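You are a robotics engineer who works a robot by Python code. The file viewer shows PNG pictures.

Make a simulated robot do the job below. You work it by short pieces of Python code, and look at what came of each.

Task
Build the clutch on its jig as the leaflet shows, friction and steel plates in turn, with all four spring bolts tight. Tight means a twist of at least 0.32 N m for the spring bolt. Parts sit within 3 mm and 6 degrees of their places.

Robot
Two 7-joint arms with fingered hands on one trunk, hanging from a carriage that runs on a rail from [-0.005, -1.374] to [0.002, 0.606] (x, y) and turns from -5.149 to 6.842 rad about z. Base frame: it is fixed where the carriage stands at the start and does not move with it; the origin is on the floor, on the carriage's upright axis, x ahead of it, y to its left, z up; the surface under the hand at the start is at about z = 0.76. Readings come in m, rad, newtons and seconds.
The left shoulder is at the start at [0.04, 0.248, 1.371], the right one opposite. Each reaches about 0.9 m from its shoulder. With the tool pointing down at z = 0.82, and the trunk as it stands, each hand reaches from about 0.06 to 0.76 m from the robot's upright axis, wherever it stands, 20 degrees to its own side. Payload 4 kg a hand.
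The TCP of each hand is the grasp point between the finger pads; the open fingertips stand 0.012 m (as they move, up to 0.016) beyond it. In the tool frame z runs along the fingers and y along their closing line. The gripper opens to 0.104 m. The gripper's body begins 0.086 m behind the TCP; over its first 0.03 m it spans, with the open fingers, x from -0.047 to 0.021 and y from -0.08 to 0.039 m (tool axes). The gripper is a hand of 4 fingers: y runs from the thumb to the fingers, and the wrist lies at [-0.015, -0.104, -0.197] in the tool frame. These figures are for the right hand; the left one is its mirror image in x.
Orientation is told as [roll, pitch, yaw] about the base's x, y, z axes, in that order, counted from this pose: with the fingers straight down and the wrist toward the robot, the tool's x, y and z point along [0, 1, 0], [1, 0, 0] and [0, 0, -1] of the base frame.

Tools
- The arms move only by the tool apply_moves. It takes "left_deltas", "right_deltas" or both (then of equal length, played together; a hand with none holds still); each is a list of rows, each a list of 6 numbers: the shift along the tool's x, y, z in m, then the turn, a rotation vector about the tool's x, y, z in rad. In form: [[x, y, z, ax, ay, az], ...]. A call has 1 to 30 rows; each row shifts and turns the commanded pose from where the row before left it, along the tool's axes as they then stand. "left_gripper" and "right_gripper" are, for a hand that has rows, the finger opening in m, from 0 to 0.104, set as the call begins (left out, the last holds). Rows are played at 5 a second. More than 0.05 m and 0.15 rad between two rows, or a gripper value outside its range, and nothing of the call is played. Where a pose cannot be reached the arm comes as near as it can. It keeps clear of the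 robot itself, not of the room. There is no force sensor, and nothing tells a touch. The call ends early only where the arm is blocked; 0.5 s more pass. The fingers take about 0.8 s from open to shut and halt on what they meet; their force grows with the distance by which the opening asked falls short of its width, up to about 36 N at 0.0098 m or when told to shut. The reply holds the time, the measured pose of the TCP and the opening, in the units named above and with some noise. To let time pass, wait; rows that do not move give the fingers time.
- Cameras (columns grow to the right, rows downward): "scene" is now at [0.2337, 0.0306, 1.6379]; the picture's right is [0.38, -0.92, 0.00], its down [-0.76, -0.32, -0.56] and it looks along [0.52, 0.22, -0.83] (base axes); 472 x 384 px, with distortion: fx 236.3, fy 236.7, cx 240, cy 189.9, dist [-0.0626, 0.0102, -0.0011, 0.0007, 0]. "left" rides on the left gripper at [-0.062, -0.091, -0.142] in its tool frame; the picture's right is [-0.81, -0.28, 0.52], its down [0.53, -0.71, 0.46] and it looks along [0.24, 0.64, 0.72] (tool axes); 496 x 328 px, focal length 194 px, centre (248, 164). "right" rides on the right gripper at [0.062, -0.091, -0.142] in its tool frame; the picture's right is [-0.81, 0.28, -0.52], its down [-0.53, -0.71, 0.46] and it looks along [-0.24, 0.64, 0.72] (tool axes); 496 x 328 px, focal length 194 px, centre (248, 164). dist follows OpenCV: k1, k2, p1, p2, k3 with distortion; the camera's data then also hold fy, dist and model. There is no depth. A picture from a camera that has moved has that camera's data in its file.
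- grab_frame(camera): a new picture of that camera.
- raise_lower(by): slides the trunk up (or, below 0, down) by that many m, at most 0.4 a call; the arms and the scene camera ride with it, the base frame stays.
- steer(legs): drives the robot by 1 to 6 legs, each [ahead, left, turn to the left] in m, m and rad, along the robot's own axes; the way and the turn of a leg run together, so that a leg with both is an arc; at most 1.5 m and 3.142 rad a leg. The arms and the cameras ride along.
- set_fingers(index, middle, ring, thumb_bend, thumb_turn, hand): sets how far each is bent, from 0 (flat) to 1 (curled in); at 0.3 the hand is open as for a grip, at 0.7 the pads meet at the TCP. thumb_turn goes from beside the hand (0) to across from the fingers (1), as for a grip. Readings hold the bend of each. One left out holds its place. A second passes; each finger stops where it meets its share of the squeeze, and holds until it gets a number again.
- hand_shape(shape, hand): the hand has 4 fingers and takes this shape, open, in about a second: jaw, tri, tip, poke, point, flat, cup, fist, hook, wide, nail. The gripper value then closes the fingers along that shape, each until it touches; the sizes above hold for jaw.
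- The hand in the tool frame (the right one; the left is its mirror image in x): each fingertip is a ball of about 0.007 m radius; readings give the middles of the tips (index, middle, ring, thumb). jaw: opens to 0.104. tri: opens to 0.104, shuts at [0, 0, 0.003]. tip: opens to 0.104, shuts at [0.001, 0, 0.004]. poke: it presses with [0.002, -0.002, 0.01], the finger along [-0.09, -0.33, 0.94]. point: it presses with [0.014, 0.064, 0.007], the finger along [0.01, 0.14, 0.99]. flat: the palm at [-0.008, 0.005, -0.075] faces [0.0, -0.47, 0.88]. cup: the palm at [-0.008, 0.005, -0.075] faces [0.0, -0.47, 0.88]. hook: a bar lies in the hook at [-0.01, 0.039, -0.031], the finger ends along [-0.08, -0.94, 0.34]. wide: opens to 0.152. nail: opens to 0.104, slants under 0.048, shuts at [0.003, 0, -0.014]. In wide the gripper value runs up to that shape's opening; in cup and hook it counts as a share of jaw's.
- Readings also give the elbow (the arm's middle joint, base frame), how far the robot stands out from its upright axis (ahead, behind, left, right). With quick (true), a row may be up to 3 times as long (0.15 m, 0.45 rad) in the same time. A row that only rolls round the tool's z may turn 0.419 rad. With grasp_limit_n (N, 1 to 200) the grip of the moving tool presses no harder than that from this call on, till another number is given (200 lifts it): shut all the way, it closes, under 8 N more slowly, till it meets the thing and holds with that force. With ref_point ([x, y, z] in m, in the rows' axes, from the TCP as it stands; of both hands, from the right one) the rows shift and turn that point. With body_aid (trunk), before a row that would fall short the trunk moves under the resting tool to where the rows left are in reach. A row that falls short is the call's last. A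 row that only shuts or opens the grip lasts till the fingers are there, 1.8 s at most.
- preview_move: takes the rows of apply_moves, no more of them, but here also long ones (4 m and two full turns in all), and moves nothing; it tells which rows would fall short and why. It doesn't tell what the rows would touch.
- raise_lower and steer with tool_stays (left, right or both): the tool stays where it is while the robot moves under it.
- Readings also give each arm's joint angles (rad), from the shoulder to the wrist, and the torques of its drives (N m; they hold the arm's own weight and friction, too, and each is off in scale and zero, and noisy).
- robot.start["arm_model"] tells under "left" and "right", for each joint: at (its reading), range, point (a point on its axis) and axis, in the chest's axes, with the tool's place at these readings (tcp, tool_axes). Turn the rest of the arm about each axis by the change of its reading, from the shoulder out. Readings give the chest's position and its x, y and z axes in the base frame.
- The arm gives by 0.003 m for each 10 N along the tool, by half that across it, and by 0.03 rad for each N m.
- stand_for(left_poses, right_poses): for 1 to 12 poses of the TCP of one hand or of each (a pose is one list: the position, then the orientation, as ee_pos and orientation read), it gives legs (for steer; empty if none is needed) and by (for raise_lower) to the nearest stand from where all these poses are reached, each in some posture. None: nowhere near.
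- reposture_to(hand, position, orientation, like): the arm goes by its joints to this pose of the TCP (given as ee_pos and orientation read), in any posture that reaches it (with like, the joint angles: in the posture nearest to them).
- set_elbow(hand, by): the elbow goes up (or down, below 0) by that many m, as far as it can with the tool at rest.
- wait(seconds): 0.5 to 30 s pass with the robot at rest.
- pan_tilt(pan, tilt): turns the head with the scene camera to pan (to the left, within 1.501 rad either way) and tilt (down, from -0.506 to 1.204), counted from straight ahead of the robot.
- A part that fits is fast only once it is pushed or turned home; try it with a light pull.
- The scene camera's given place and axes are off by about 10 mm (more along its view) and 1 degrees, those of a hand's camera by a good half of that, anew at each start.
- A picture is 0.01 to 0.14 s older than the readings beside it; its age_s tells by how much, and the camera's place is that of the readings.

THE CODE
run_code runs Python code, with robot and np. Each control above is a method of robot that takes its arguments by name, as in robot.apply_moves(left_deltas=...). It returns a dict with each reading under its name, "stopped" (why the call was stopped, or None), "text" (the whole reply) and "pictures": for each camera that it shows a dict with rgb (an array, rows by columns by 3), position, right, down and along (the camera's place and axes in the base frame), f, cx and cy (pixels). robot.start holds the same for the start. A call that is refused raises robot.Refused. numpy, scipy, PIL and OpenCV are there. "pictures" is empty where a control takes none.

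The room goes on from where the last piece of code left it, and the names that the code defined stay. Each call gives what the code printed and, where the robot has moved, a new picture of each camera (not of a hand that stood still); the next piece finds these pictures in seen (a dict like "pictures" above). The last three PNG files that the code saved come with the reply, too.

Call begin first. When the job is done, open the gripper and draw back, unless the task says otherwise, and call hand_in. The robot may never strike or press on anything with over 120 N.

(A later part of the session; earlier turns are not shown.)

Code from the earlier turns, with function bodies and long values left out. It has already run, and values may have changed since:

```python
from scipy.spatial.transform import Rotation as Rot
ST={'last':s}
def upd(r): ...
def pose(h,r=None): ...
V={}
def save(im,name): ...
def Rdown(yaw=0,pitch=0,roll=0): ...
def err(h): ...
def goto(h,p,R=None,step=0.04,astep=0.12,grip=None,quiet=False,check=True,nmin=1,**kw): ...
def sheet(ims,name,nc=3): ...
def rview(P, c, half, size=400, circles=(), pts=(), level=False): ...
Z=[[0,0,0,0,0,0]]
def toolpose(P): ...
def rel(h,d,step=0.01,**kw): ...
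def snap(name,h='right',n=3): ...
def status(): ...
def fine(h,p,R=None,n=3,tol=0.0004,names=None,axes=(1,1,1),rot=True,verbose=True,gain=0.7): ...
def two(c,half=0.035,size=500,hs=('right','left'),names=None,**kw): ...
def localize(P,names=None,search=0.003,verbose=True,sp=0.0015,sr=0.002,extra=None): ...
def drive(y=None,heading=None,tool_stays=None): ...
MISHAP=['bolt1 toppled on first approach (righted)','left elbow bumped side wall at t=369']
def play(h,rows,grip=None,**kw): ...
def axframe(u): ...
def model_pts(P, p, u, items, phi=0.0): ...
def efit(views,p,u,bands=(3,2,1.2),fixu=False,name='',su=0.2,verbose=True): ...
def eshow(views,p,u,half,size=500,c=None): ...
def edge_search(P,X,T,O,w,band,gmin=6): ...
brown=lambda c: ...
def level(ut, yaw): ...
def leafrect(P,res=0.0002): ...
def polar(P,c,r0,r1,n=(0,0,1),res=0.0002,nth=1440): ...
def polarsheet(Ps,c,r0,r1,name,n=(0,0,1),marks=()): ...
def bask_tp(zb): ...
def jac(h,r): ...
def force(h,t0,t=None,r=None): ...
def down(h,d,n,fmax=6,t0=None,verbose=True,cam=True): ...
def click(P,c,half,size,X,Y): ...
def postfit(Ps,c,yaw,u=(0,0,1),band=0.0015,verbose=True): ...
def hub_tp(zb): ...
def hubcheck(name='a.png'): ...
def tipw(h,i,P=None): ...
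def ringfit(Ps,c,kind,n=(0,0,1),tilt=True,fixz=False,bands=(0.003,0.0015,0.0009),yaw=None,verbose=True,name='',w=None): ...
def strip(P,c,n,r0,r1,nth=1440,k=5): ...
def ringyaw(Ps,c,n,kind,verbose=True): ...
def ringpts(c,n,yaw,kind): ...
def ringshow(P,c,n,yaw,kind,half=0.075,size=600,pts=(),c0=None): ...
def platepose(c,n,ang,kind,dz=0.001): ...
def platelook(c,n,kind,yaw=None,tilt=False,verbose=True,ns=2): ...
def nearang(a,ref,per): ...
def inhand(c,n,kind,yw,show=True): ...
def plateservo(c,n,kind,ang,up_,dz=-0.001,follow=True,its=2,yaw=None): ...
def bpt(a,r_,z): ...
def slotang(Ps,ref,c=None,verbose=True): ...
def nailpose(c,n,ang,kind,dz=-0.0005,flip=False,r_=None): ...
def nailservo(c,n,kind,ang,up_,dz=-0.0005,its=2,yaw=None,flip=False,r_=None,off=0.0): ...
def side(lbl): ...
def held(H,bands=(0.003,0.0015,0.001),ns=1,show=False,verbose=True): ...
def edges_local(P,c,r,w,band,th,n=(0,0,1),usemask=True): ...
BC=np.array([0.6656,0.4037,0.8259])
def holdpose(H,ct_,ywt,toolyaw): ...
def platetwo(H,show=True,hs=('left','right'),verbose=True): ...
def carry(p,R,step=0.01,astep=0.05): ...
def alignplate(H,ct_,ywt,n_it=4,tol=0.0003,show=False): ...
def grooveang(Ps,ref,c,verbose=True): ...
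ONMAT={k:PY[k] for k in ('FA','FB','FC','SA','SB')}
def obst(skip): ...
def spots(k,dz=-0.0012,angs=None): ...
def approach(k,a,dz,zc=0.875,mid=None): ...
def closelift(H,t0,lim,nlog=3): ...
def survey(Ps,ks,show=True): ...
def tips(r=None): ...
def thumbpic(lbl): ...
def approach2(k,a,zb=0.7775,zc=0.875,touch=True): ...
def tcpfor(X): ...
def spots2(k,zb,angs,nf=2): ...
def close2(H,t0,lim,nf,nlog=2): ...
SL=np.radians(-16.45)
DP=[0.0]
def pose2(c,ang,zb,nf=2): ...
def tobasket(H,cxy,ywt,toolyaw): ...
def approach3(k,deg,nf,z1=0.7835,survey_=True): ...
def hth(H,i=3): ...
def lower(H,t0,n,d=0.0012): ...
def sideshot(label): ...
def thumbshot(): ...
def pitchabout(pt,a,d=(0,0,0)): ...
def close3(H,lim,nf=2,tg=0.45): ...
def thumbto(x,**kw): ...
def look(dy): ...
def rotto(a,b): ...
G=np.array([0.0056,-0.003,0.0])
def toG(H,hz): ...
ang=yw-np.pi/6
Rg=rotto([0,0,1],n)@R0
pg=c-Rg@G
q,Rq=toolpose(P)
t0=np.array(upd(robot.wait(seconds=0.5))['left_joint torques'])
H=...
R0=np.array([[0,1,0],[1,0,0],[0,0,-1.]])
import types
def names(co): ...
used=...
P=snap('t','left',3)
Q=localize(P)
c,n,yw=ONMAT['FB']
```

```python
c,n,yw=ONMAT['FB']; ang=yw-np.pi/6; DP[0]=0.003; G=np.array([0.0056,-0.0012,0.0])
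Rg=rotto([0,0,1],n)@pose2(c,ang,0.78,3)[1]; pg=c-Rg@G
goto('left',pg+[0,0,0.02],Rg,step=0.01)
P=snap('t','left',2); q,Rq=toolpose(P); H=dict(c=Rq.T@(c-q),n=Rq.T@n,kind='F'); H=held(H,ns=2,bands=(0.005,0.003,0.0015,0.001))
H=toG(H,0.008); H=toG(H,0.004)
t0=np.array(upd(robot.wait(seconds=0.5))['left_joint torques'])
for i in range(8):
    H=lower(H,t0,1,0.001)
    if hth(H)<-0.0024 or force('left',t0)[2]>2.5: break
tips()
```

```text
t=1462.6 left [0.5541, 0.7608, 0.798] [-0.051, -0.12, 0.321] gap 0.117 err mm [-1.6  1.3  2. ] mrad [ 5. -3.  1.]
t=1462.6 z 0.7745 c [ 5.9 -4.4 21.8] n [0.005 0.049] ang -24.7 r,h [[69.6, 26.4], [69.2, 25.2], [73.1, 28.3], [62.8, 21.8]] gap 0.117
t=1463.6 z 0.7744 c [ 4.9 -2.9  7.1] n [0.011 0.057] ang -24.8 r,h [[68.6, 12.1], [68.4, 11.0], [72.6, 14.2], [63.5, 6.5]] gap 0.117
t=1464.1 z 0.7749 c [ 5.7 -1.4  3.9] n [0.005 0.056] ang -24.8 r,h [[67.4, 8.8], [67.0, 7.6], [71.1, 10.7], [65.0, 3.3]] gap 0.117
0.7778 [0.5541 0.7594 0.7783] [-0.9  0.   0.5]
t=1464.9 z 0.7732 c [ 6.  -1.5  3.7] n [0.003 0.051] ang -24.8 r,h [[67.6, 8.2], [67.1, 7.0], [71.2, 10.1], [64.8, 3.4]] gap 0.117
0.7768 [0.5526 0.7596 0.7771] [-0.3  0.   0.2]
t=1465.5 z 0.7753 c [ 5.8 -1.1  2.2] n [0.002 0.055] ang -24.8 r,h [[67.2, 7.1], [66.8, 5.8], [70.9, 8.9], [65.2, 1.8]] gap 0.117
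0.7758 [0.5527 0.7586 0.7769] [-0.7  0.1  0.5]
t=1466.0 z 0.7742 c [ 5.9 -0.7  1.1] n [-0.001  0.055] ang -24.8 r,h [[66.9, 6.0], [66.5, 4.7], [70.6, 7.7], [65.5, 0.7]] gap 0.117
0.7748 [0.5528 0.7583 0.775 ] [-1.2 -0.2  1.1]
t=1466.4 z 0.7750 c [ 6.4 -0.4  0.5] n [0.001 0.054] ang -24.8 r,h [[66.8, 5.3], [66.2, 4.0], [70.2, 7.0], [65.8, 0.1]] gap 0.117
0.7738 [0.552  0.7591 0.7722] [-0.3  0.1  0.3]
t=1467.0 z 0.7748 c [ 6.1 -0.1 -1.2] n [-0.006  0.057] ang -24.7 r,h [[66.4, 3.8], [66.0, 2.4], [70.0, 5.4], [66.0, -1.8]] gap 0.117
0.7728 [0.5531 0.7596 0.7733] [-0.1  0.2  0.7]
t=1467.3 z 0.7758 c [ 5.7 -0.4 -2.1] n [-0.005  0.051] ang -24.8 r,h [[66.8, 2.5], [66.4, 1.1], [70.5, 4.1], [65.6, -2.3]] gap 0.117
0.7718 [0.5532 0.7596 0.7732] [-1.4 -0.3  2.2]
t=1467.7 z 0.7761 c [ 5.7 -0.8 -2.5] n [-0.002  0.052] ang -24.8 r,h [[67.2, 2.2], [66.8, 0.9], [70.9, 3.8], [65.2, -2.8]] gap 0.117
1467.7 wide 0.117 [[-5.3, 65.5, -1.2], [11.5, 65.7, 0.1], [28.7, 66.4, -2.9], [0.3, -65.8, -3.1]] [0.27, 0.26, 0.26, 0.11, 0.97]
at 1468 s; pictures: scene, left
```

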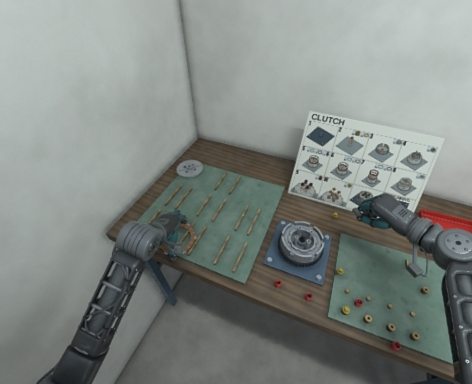

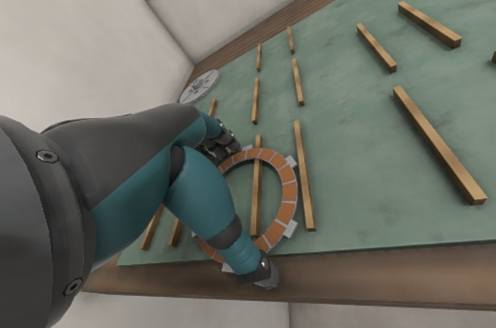

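```python
rel('left',[0,0,0.0012],quiet=True); H=held(H,ns=2); print(force('left',t0).round(1))
ims=[]; H=close3(H,2.5,3); print(force('left',t0).round(1)); sheet(ims,'a.png',1)
```

```text
t=1468.4 z 0.7751 c [ 5.5 -0.4 -2.7] n [0.001 0.052] ang -24.8 r,h [[66.8, 1.9], [66.4, 0.6], [70.6, 3.7], [65.5, -3.0]] gap 0.117
[ 0.7  0.1 -0.1]
1470.1 fingers 0.1095 [[-6.6, 57.9, 3.0], [11.8, 56.4, 2.6], [28.8, 56.6, -0.1], [-0.7, -66.9, -1.9]] [0.33, 0.32, 0.32, 0.12, 0.97]
1470.6 fingers 0.1073 [[-7.2, 53.7, 3.5], [11.0, 55.2, 2.0], [29.0, 53.9, 1.3], [-0.7, -66.9, -1.9]] [0.35, 0.33, 0.35, 0.11, 0.97]
1471.1 fingers 0.105 [[-5.5, 53.4, 2.9], [11.0, 55.2, 2.0], [27.2, 49.0, 1.3], [-0.9, -66.9, -1.9]] [0.35, 0.34, 0.38, 0.14, 0.97]
1471.6 fingers 0.105 [[-5.5, 53.4, 2.9], [11.0, 55.2, 2.0], [27.2, 49.0, 1.3], [-0.9, -66.9, -1.9]] [0.36, 0.34, 0.38, 0.14, 0.98]
t=1471.6 z 0.7749 c [ 5.9 -7.4 -3.1] n [-0.017  0.027] ang -23.5 r,h [[62.0, -4.2], [62.9, -3.5], [60.3, -3.2], [59.9, -2.7]] gap 0.105
[-0.1  0.3  0.1]
at 1472 s; pictures: scene, left, a.png
```

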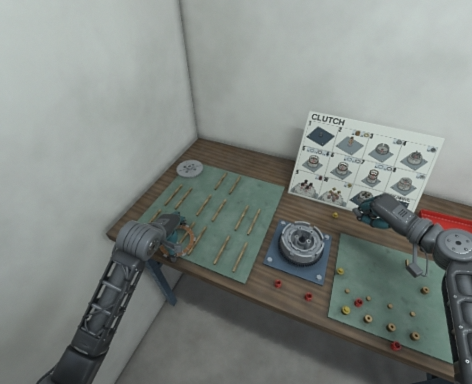

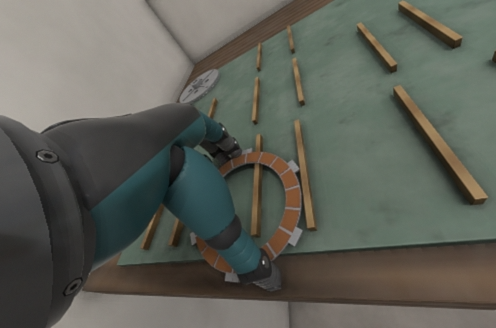

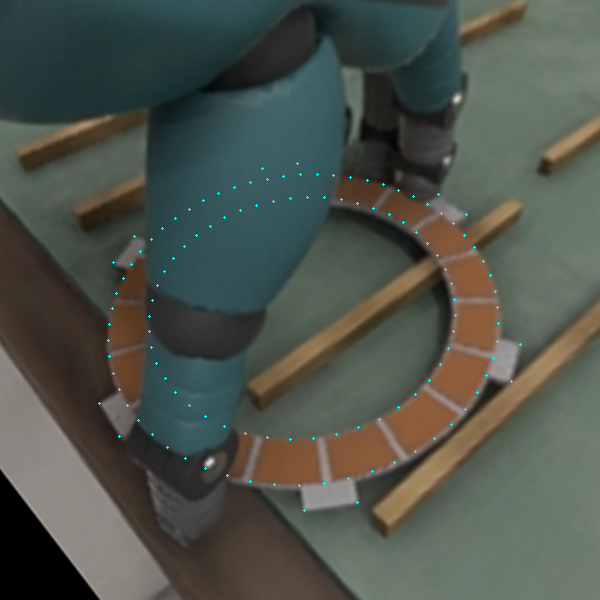

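```python
ims=[]
for i in range(5):
    rel('left',[0,0,0.004],step=0.002,quiet=True); H=held(H,show=i==4); 
    if hth(H)>0 or abs(H['n'][0])>0.1: break
tips(); upd(robot.wait(seconds=1.5)); H=held(H,show=True); sheet(ims,'a.png',2)
```

```text
t=1472.3 z 0.7800 c [ 5.7 -7.2 -2.8] n [-0.032  0.027] ang -23.5 r,h [[61.8, -3.7], [62.7, -3.3], [60.2, -3.3], [60.0, -2.3]] gap 0.1049
t=1473.0 z 0.7838 c [ 5.7 -7.3 -2.7] n [-0.027  0.025] ang -23.5 r,h [[61.8, -3.8], [62.8, -3.3], [60.3, -3.2], [60.0, -2.2]] gap 0.1049
t=1473.8 z 0.7880 c [ 5.6 -7.3 -2.8] n [-0.026  0.028] ang -23.5 r,h [[61.9, -3.7], [62.9, -3.2], [60.4, -3.1], [59.9, -2.4]] gap 0.1049
t=1474.6 z 0.7915 c [ 5.7 -7.3 -2.7] n [-0.024  0.025] ang -23.5 r,h [[61.9, -3.8], [62.9, -3.3], [60.4, -3.1], [59.9, -2.1]] gap 0.1049
t=1475.3 z 0.7942 c [ 5.5 -7.4 -2.9] n [-0.025  0.03 ] ang -23.5 r,h [[62.0, -3.7], [63.0, -3.2], [60.5, -3.0], [59.8, -2.6]] gap 0.1049
1475.3 fingers 0.1049 [[-5.5, 53.4, 2.9], [11.0, 55.2, 2.0], [27.2, 49.0, 1.3], [-0.9, -66.9, -1.9]] [0.36, 0.34, 0.38, 0.14, 0.98]
t=1476.8 z 0.7940 c [ 5.6 -7.3 -2.8] n [-0.027  0.03 ] ang -23.4 r,h [[61.9, -3.5], [62.9, -3.0], [60.4, -2.9], [59.9, -2.5]] gap 0.1049
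at 1477 s; pictures: scene, left, a.png
```

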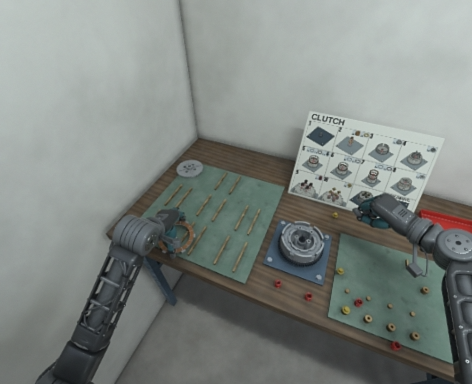

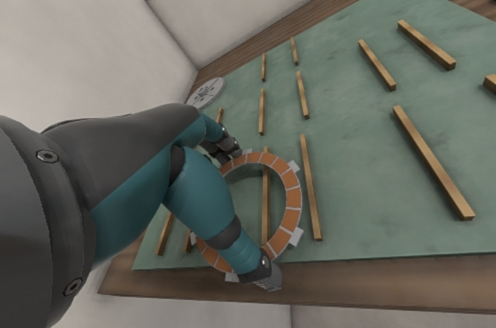

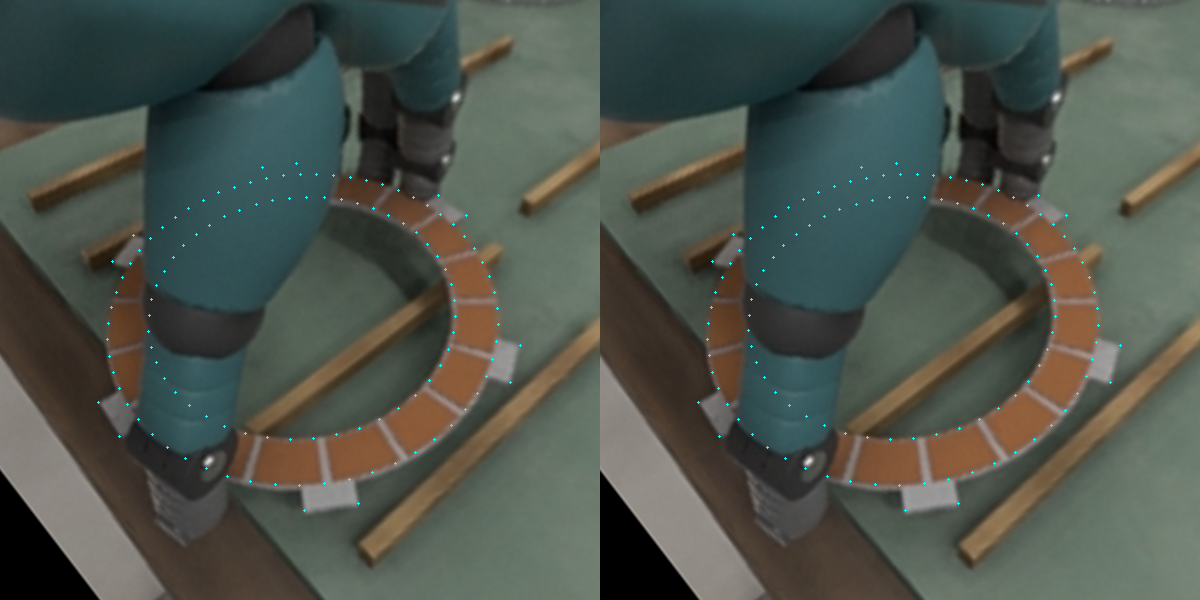

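```python
ims=[]; H,zt,c=tobasket(H,BC,SL,-0.9)
ok=False
for i in range(5):
    c,n,yw,Qs=platetwo(H,show=False,verbose=False); e=np.array([BC[0],BC[1],zt])-c; ey=np.degrees(nearang(SL,yw,np.pi/3)-yw); print((e*1000).round(2),round(ey,2),n.round(3))
    if np.abs(e[:2]).max()<0.0004 and abs(ey)<0.6: ok=True; break
    rel('left',[e[0]*0.5,e[1]*0.5,0],quiet=True)
print(ok); sheet(ims,'a.png',2)
```

```text
t=1479.2 z 0.8710 c [ 5.6 -7.3 -2.5] n [-0.029  0.025] ang -23.4 r,h [[61.8, -3.6], [62.8, -3.1], [60.3, -3.0], [60.0, -1.9]] gap 0.1049
t=1483.9 z 0.8720 c [ 5.6 -7.3 -2.5] n [-0.031  0.024] ang -23.4 r,h [[61.8, -3.6], [62.8, -3.1], [60.3, -3.1], [60.0, -1.8]] gap 0.1049
t=1487.9 z 0.8657 c [ 5.5 -6.9 -2.2] n [-0.03   0.019] ang -23.6 r,h [[61.4, -3.6], [62.4, -3.2], [60.0, -3.1], [60.3, -1.2]] gap 0.1049
release top z 0.8370308780487978
  err [ 0.99 -2.09 -6.29] rot [-3. -4. -0.] pred diff [ 0.3 -0.2 -0.4] yaws [43.53 43.56 43.92]
  err [-0.03 -0.45 -1.57] rot [-5. -1. -2.] pred diff [ 0.3 -0.3 -0.4] yaws [43.5  43.64 43.82]
  err [-0.05  0.01  0.19] rot [-4. -3. -1.] pred diff [ 0.4 -0.2 -0.2] yaws [43.5  43.62 43.79]
t=1490.3 z 0.8351 c [ 5.6 -7.2 -2.5] n [-0.028  0.021] ang -23.4 r,h [[61.8, -3.8], [62.7, -3.3], [60.3, -3.2], [60.0, -1.6]] gap 0.1049
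[-0.12  0.01  0.22] -0.18 [-0.001 -0.003  1.   ]
True
at 1490 s; pictures: scene, left, a.png
```

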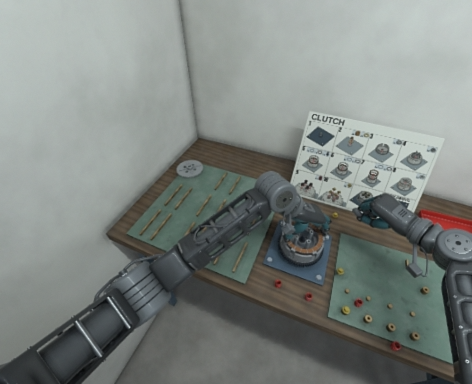

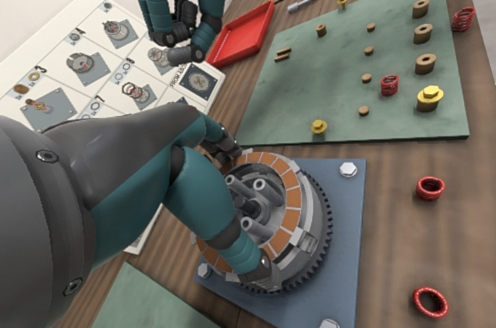

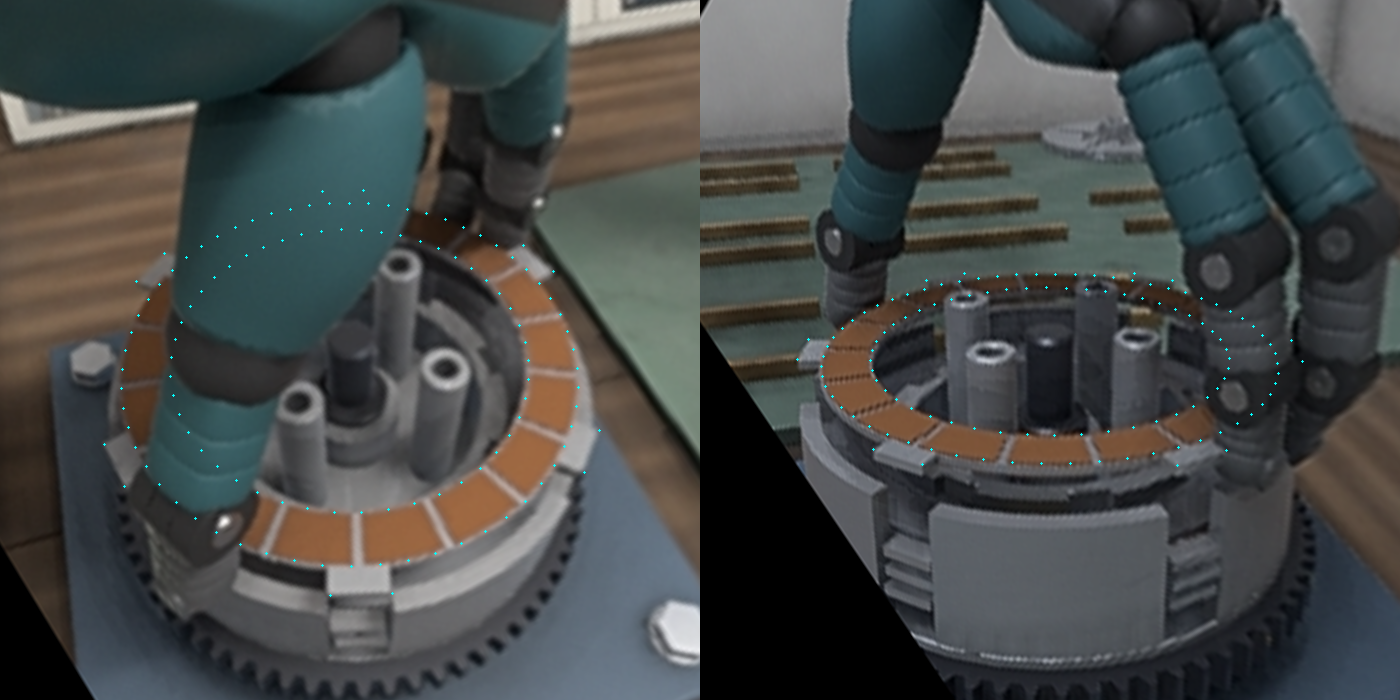

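```python
ims=[]
play('left',Z*4,grip=0.135,grasp_limit_n=200); rel('left',[0,0,0.02],quiet=True)
Qs=two(BC-[0,0,.005],0.085,700,hs=('left','right')); sheet(ims,'a.png',2)
c,n=ringfit(list(Qs.values()),np.array([BC[0],BC[1],0.8215]),'F',np.array([0,0,1.]),yaw=SL,bands=(0.003,0.0015,0.001)); print(c,n)
```

```text
F c [0.6657 0.4033 0.8184] n [-0.001 -0.001  1.   ] pts 226 inl 0.7 rms 0.2
[0.66570845 0.40326463 0.81841995] [-0.00051728 -0.00083748  0.99999952]
at 1493 s; pictures: scene, left, a.png
```

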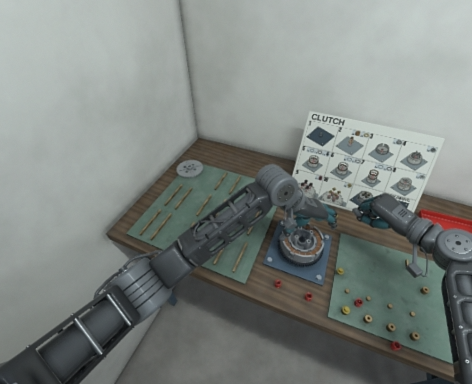

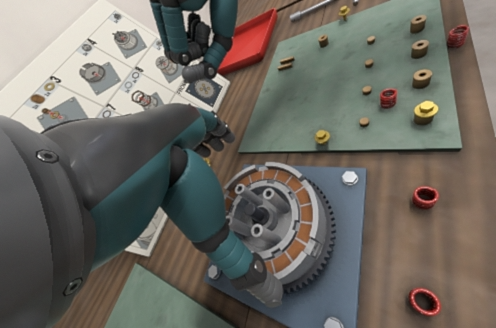

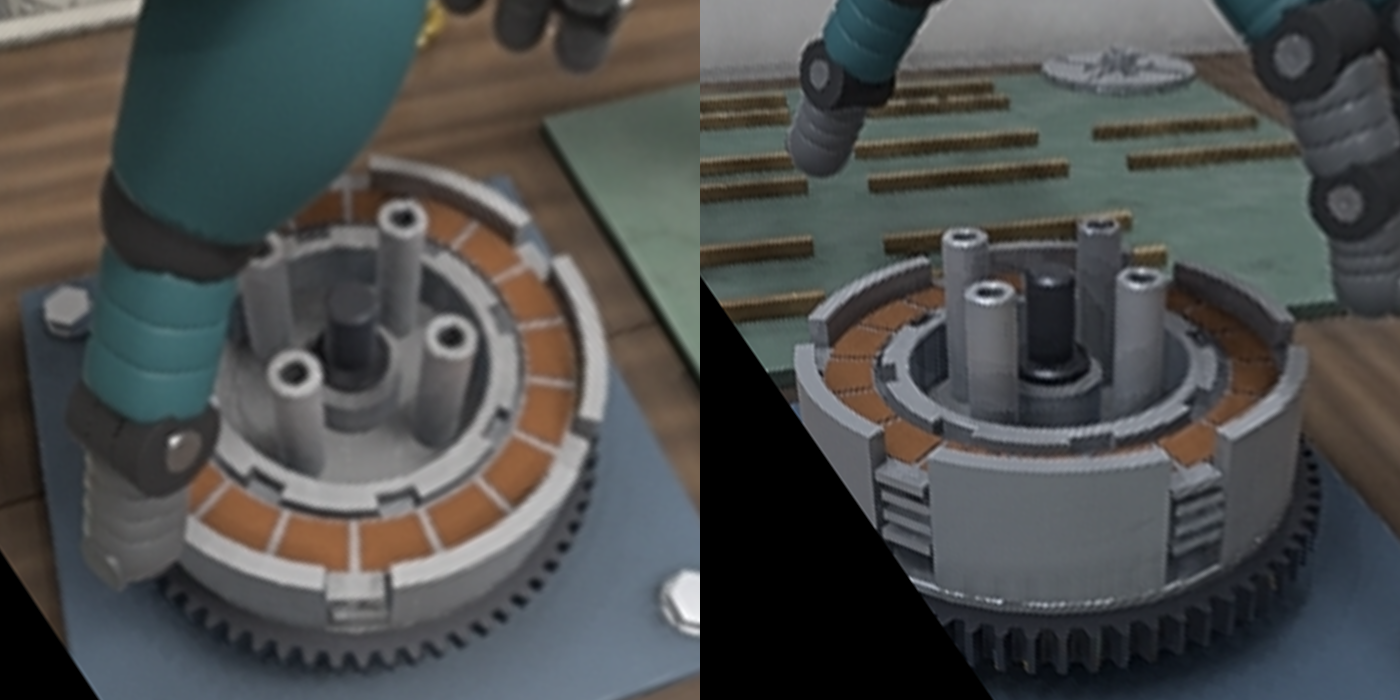

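```python
del ONMAT['FB']
rel('left',[0,0,0.04],step=0.02,quiet=True)
goto('left',[0.652,0.47,0.90],Rdown(0.0),quiet=True)
upd(robot.hand_shape(shape='poke',hand='left')); upd(robot.wait(seconds=0.5)); tips()
TP=np.array(ST['last']['left_fingertips'][0])
Rp=Rdown(0.0)
P=fine('left',bpt(103.55,0.0585,0.86)-Rp@TP,Rp,n=0) if False else None
goto('left',bpt(103.55,0.0585,0.85)-Rp@TP,Rp)
P=fine('left',bpt(103.55,0.0585,0.85)-Rp@TP,Rp,n=2)
ims=[]; Qs=two(bpt(103.55,0.03,0.83),0.075,800); slotang([Qs['left'],Qs['right']],-16.5); sheet(ims,'a.png',2)
```

```text
1498.1 poke 0.0 [[-1.0, 0.5, 2.8], [9.1, -3.8, -48.2], [25.6, -6.9, -55.1], [-6.1, -2.2, -40.7]] [0.71, 0.93, 0.95, 1.0, 1.0]
t=1499.1 left [0.6505, 0.4626, 0.8523] [0.005, -0.004, 0.0] gap 0.0 err mm [-0.9  1.  -0.5] mrad [ 5. -4.  0.]
fine left [ 1.1 -1.9  0.9] [-6.  3.  1.] lm11 -> [-0.2  0.3 -0.2] [-5.  3.  1.] lm12
slot angle [(np.float64(-16.35), np.float64(2.53)), (np.float64(-16.25), np.float64(2.43))]
at 1500 s; pictures: scene, left, a.png
```

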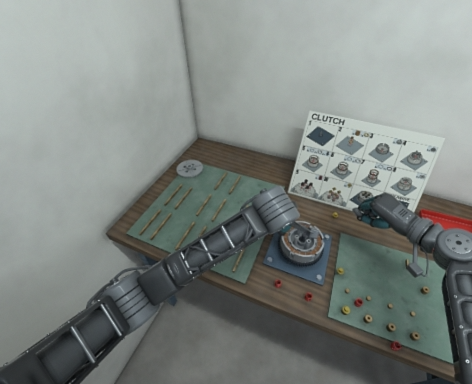

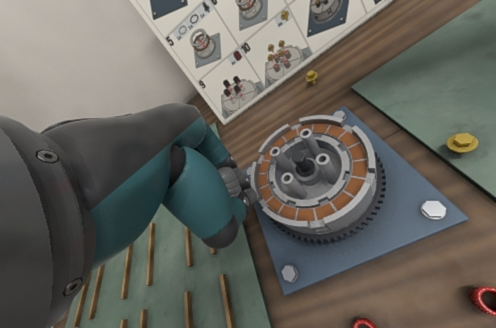

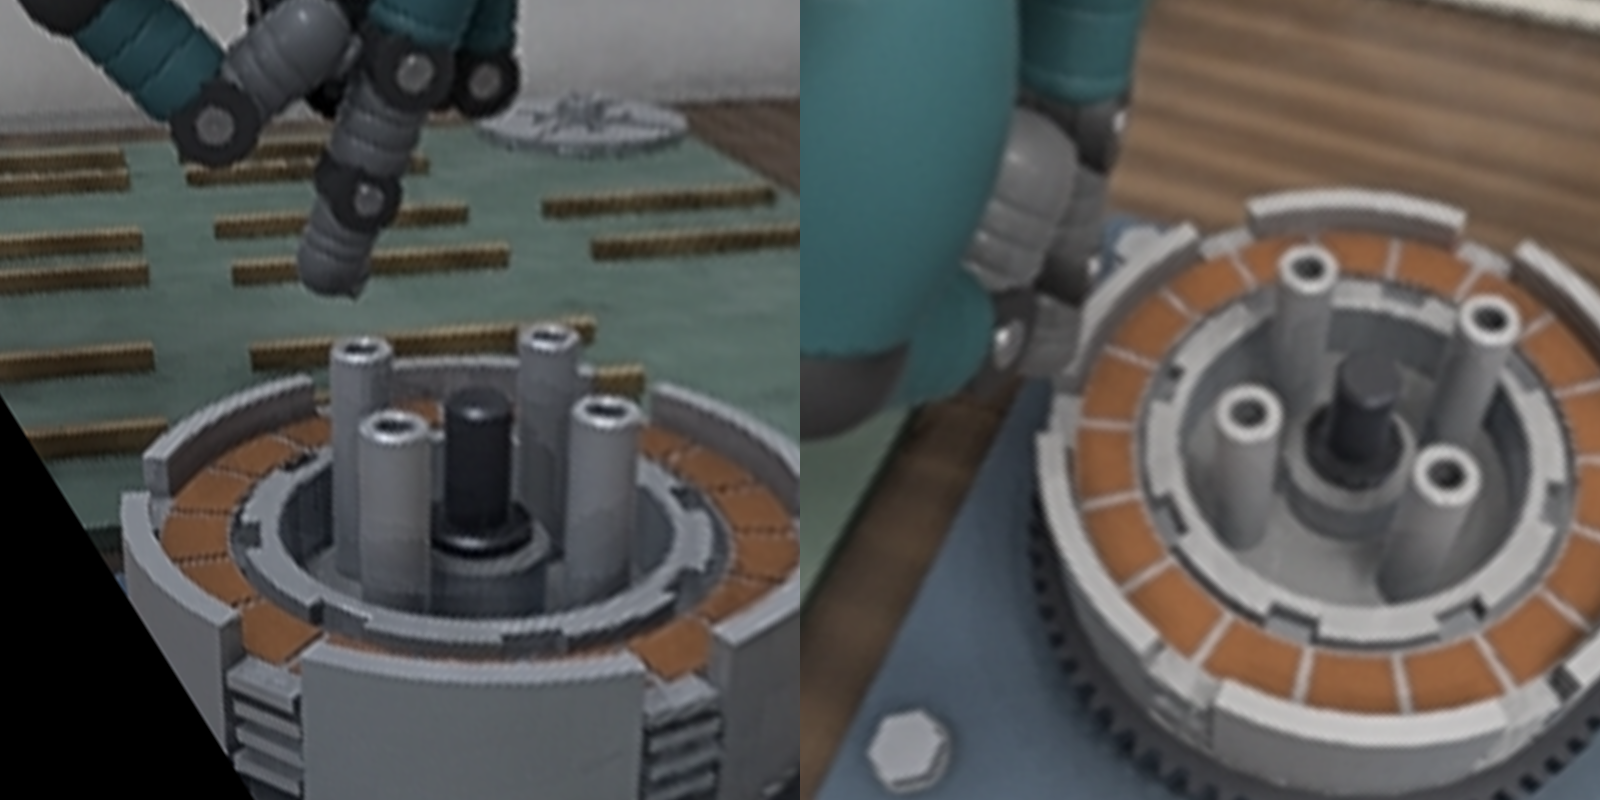

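```python
rel('left',[-0.0005,0,-0.014],step=0.005,quiet=True)
ok,t0=down('left',[0,0,-0.0015],5,fmax=2.5)
print(tipw('left',0,V['tleft']))
aa=103.55
def sweep(da,n=1):
    global aa
    for i in range(n):
        d=bpt(aa+da,0.0585,0)-bpt(aa,0.0585,0); aa+=da; rel('left',d,step=0.001,quiet=True)
        Q=localize(snap('kright','right',2),verbose=False); print(round(aa-120,1),force('left',t0).round(1),ST['last']['left_fingertips'][0],end=' '); slotang([Q],aa-120+1)
sweep(-2.5,2)
ims=[]; Qs=two(bpt(103.55,0.03,0.83),0.075,800); sheet(ims,'a.png',2)
```

```text
cmd z 0.8379 at [0.6502 0.4615 0.8369] F [-0. -0. -0.]
  cmd z 0.8364 at [0.6502 0.4617 0.8352] F [ 0.1  0.2 -0.2]
  cmd z 0.8349 at [0.6506 0.4611 0.8334] F [ 0.8  0.2 -1.2]
  cmd z 0.8334 at [0.6508 0.4608 0.8333] F [0.  0.4 0.2]
  cmd z 0.8319 at [0.6512 0.4607 0.8315] F [0.3 0.3 0.3]
[0.65093031 0.45836363 0.82836218]
-19.0 [ 1.1  0.4 -0.9] [-0.0024, -0.001, 0.0034] slot angle [(np.float64(-15.9), np.float64(2.05))]
-21.5 [ 0.8  0.4 -1. ] [-0.0024, -0.001, 0.0034] slot angle [(np.float64(-16.35), np.float64(2.32))]
at 1505 s; pictures: scene, left, a.png
```

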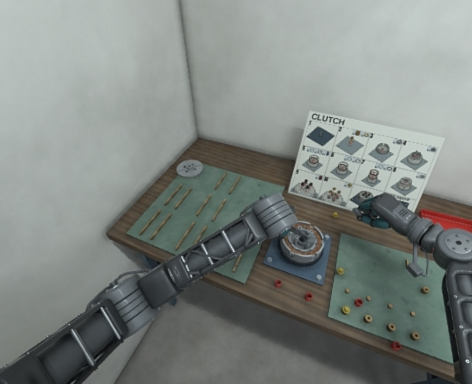

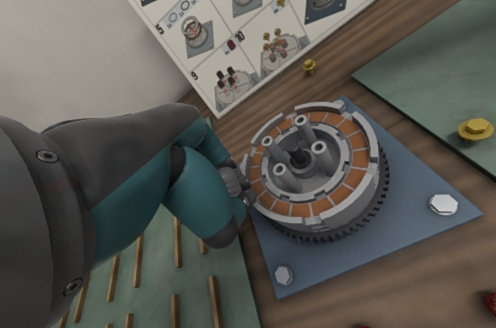

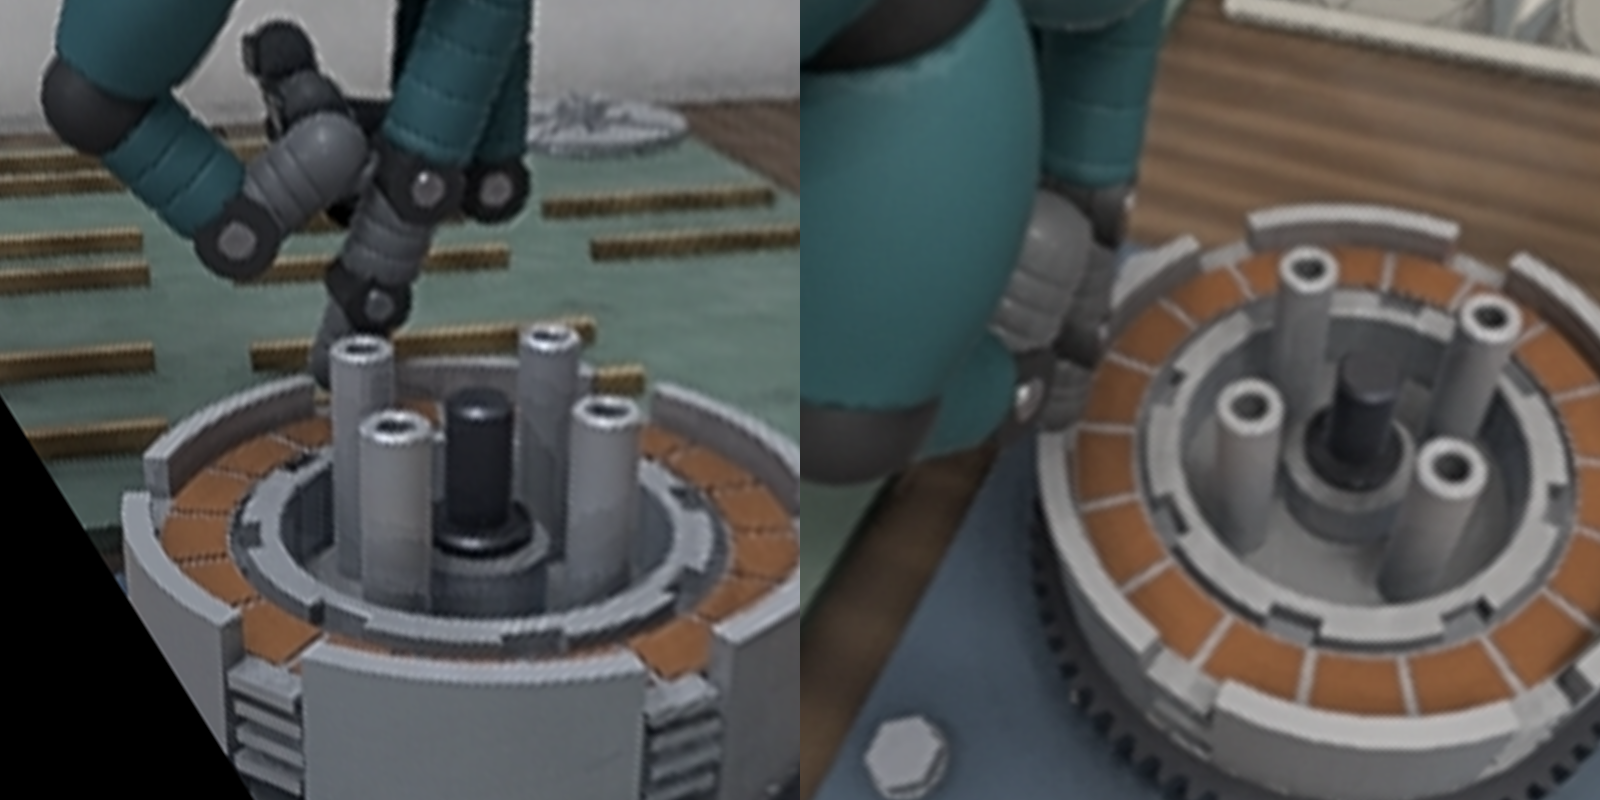

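```python
cur=-16.35
def sweep(da,n=1):
    global aa,cur
    for i in range(n):
        d=bpt(aa+da,0.0585,0)-bpt(aa,0.0585,0); aa+=da; rel('left',d,step=0.001,quiet=True)
        Q=localize(snap('kright','right',2),verbose=False); F=force('left',t0); print(round(aa-120,1),F.round(1),ST['last']['left_fingertips'][0],pose('left')[0].round(4),end=' '); cur=slotang([Q],cur-1)
        if np.linalg.norm(F)>9: break
sweep(-2,4)
ims=[]; Qs=two(bpt(103.55,0.03,0.83),0.075,800); sheet(ims,'a.png',2)
```

```text
-23.5 [-0.1 -0.4 -0.1] [-0.0024, -0.001, 0.0034] [0.6565 0.4638 0.8308] slot angle [(np.float64(-17.15), np.float64(2.46))]
-25.5 [-1.4 -0.4  0.5] [-0.002, 0.0001, 0.003] [0.6578 0.4629 0.8311] slot angle [(np.float64(-18.6), np.float64(2.4))]
-27.5 [-2.8  0.3  1.6] [-0.0015, -0.0007, 0.0028] [0.6599 0.4637 0.8316] slot angle [(np.float64(-19.15), np.float64(2.31))]
-29.5 [-1.5  0.3  1.2] [-0.002, 0.0004, 0.0031] [0.6626 0.4628 0.8301] slot angle [(np.float64(-23.35), np.float64(2.0))]
at 1509 s; pictures: scene, left, a.png
```

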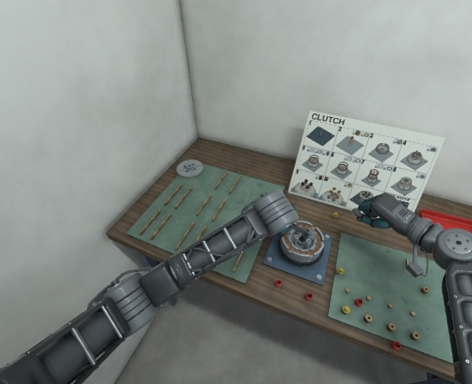

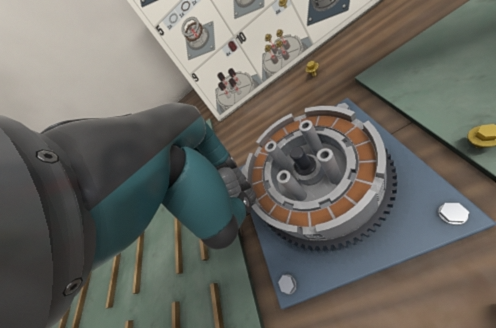

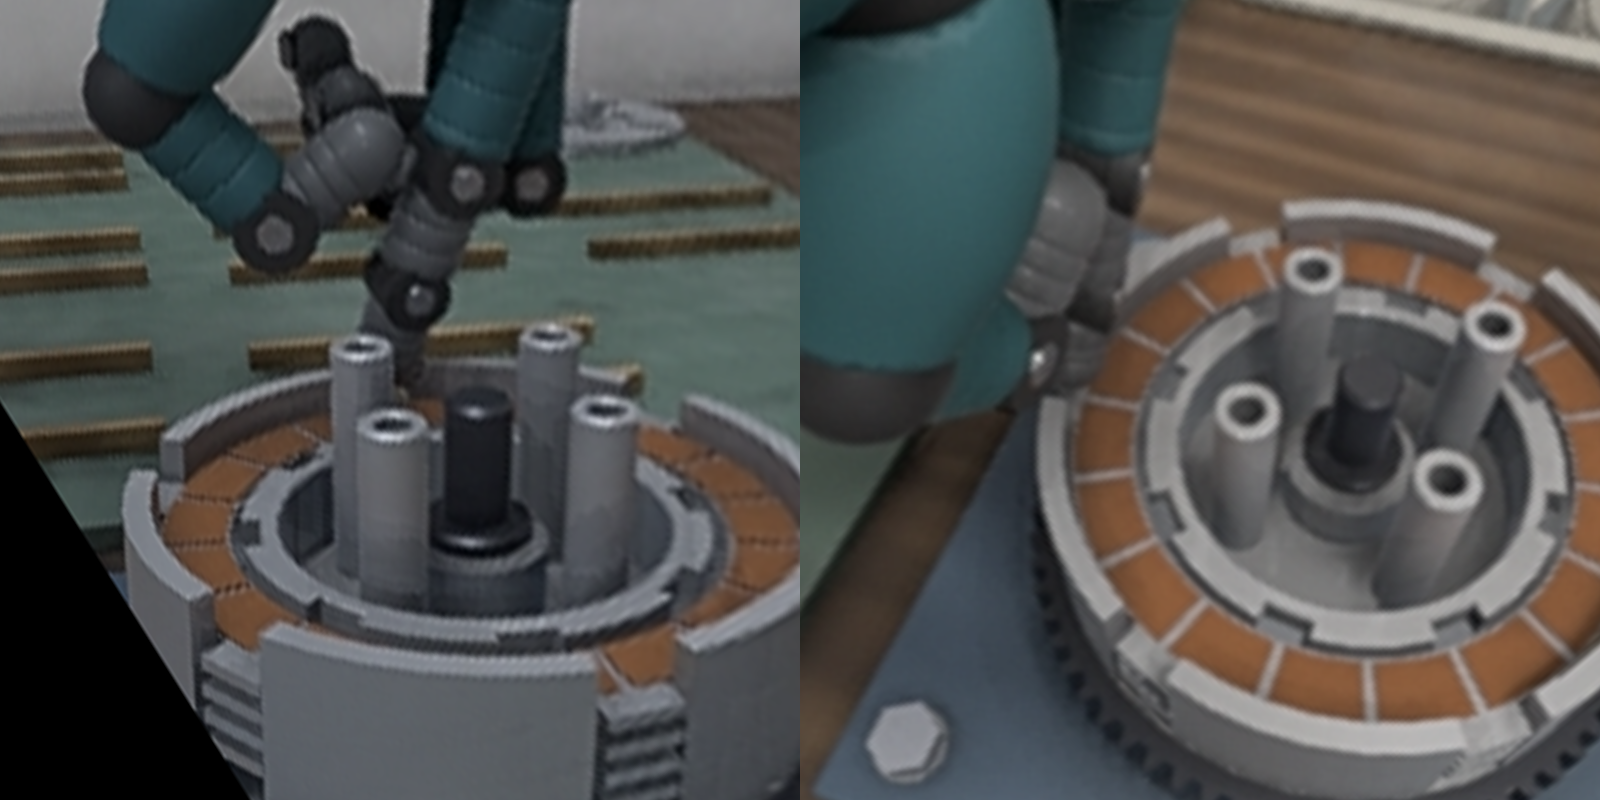

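```python
for i in range(8):
    if cur<-30.4: break
    sweep(-min(2,max(0.8,cur+31.1)),1)
rel('left',[-0.002,0,0],quiet=True); rel('left',[0,0,0.03],step=0.005,quiet=True)
ims=[]; Qs=two(bpt(103.55,0.0,0.83),0.085,800); SLd=slotang([Qs['left'],Qs['right']],-31); sheet(ims,'a.png',2)
print(postfit(list(Qs.values()),np.array([0.6647,0.4034,0.8457]),np.radians(41.7)))
c,n=ringfit(list(Qs.values()),np.array([BC[0],BC[1],0.8184]),'F',np.array([0,0,1.]),bands=(0.002,0.001))
```

```text
-31.5 [-1.5 -0.1  0.3] [-0.002, -0.0001, 0.0029] [0.6644 0.4634 0.8313] slot angle [(np.float64(-24.6), np.float64(2.04))]
-33.5 [-2.3 -0.6  0.9] [-0.0023, 0.001, 0.0032] [0.6661 0.4628 0.8318] slot angle [(np.float64(-28.05), np.float64(1.42))]
-35.5 [-2.5 -0.   0. ] [-0.002, -0.0006, 0.0038] [0.669  0.463  0.8319] slot angle [(np.float64(-28.8), np.float64(1.3))]
-37.5 [-3.2  0.2  1.3] [-0.0021, -0.0014, 0.0026] [0.6715 0.4641 0.8318] slot angle [(np.float64(-30.9), np.float64(0.88))]
slot angle [(np.float64(-29.65), np.float64(2.71)), (np.float64(-29.65), np.float64(2.39))]
posts [0, 0, 0, 0] [0.6647 0.4034 0.8457] yaw deg 41.7 res 0.0
(array([0.6647, 0.4034, 0.8457]), np.float64(0.7278022980816354))
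 F c [0.6663 0.4039 0.8183] n [-0.001 -0.     1.   ] pts 361 inl 0.76 rms 0.22
at 1514 s; pictures: scene, left, a.png
```

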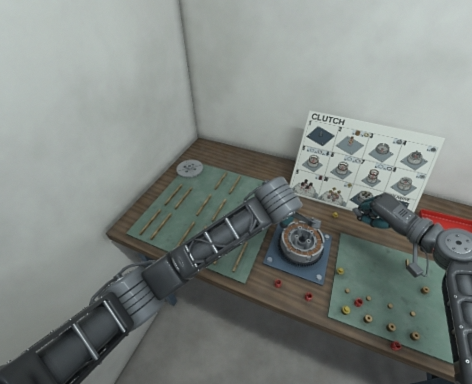

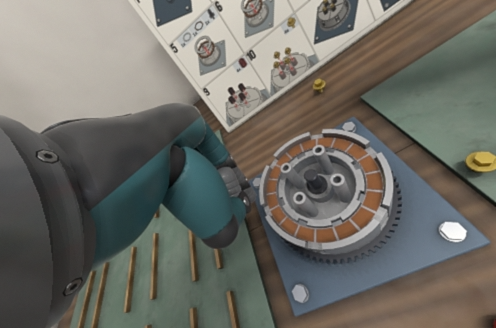

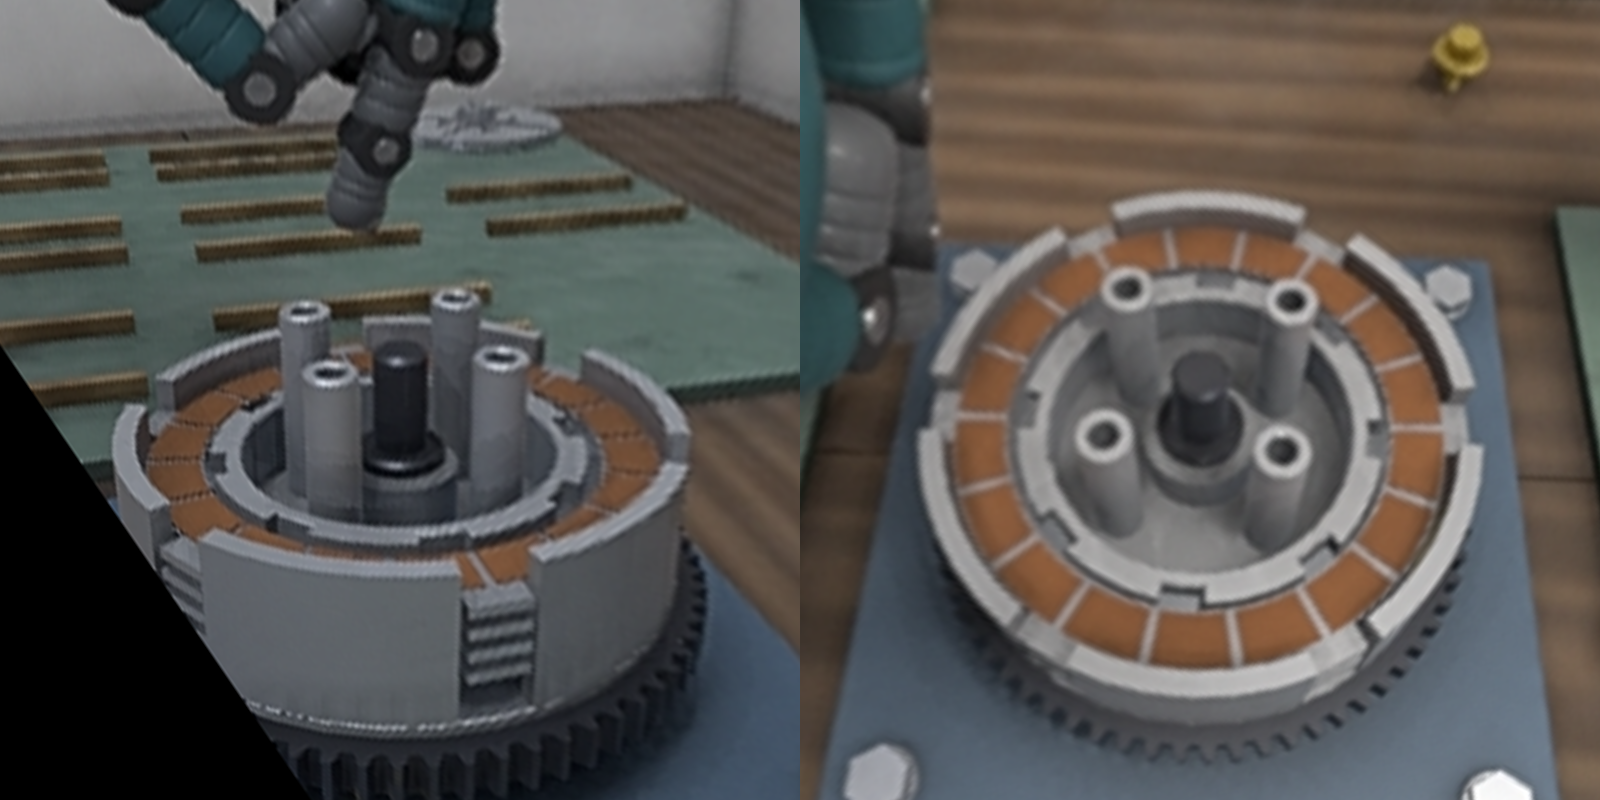

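```python
PC,PY=postfit(list(Qs.values()),np.array([0.6647,0.4034,0.8457]),np.radians(-3.8)); PC,PY=postfit(list(Qs.values()),PC,PY,band=0.001)
SL=np.radians(SLd)
upd(robot.hand_shape(shape='tri',hand='left')); play('left',Z*2,grip=0.06)
goto('left',[0.62,0.62,0.92],Rdown(0.0),quiet=True)
for yy,hh in ((0.5,-0.5),(0.55,-0.5),(0.6,-0.5),(0.55,-0.7),(0.6,-0.7)):
    sh=np.array([0.003,yy,1.117])+Rot.from_euler('z',hh).as_matrix()@[0.04,0.2483,0]
    print(yy,hh,sh.round(3),[ (a,round(np.linalg.norm(np.array([0.858,0.904,0.785])+Rdown(a)@[0.015,-0.104,-0.197]-sh),3)) for a in (-0.4,0,0.4,0.8)])
```

```text
posts [1, 1, 2, 1] [0.665  0.4035 0.8454] yaw deg -3.41 res 0.26
posts [1, 1, 2, 1] [0.665  0.4035 0.8454] yaw deg -3.41 res 0.25
0.5 -0.5 [0.157 0.699 1.117] [(-0.4, np.float64(0.677)), (0, np.float64(0.65)), (0.4, np.float64(0.64)), (0.8, np.float64(0.648))]
0.55 -0.5 [0.157 0.749 1.117] [(-0.4, np.float64(0.66)), (0, np.float64(0.635)), (0.4, np.float64(0.628)), (0.8, np.float64(0.639))]
0.6 -0.5 [0.157 0.799 1.117] [(-0.4, np.float64(0.646)), (0, np.float64(0.624)), (0.4, np.float64(0.619)), (0.8, np.float64(0.634))]
0.55 -0.7 [0.194 0.714 1.117] [(-0.4, np.float64(0.639)), (0, np.float64(0.612)), (0.4, np.float64(0.601)), (0.8, np.float64(0.61))]
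0.6 -0.7 [0.194 0.764 1.117] [(-0.4, np.float64(0.621)), (0, np.float64(0.597)), (0.4, np.float64(0.59)), (0.8, np.float64(0.601))]
at 1518 s; pictures: scene, left
```

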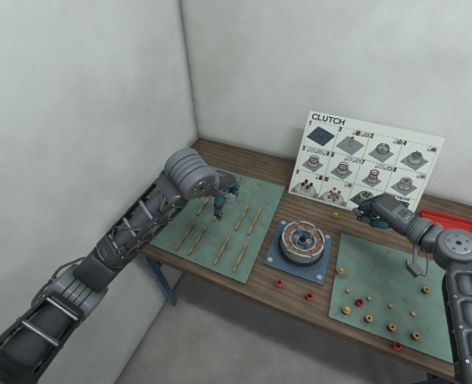

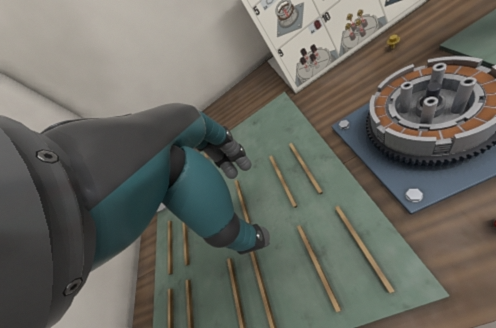

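```python
goto('right',[0.62,0.2,1.0],None,quiet=True)
drive(0.46,-0.65,tool_stays='left')
goto('left',[0.80,0.86,0.87],Rdown(0.1),quiet=False); status()
P=snap('pp1','left',3); Q1=localize(P); PPc=np.array([0.8581,0.904,0.778])
ims=[rview(Q1,PPc,0.07,900)]
sheet(ims,'a.png',2)
```

```text
t=1525.8 left: [0.6193, 0.6232, 0.9195] [0.0, 0.004, -0.001] gap 0.0605 | right: [0.4166, -0.0503, 1.0009] [-0.259, -0.694, 0.597] gap 0.0 stopped: None
robot [0.001, 0.4598, -0.652] chest [0.0023, 0.4563, 1.1178] out [0.664, 0.094, 0.563, 0.508] elbows [0.3176, 0.8261, 0.8955] [-0.0678, -0.0291, 0.9305] stopped None
t=1531.0 left [0.8008, 0.8591, 0.8686] [-0.001, -0.001, 0.1] gap 0.0605 err mm [ 0.8 -0.9 -1.4] mrad [-1. -1. -0.]
robot [0.001, 0.4598, -0.652] chest [0.0012, 0.456, 1.1171] out [0.664, 0.094, 0.866, 0.508] elbows [0.365, 0.8462, 0.9499] [-0.0678, -0.0291, 0.9305] stopped None
loc left [] 2 dv [-0.   0.2  1.4  0.2  0.3 -0.3] sd [1.5  0.29 0.69 1.98 1.98 1.82] med res 0.3
at 1531 s; pictures: scene, right, left, a.png
```

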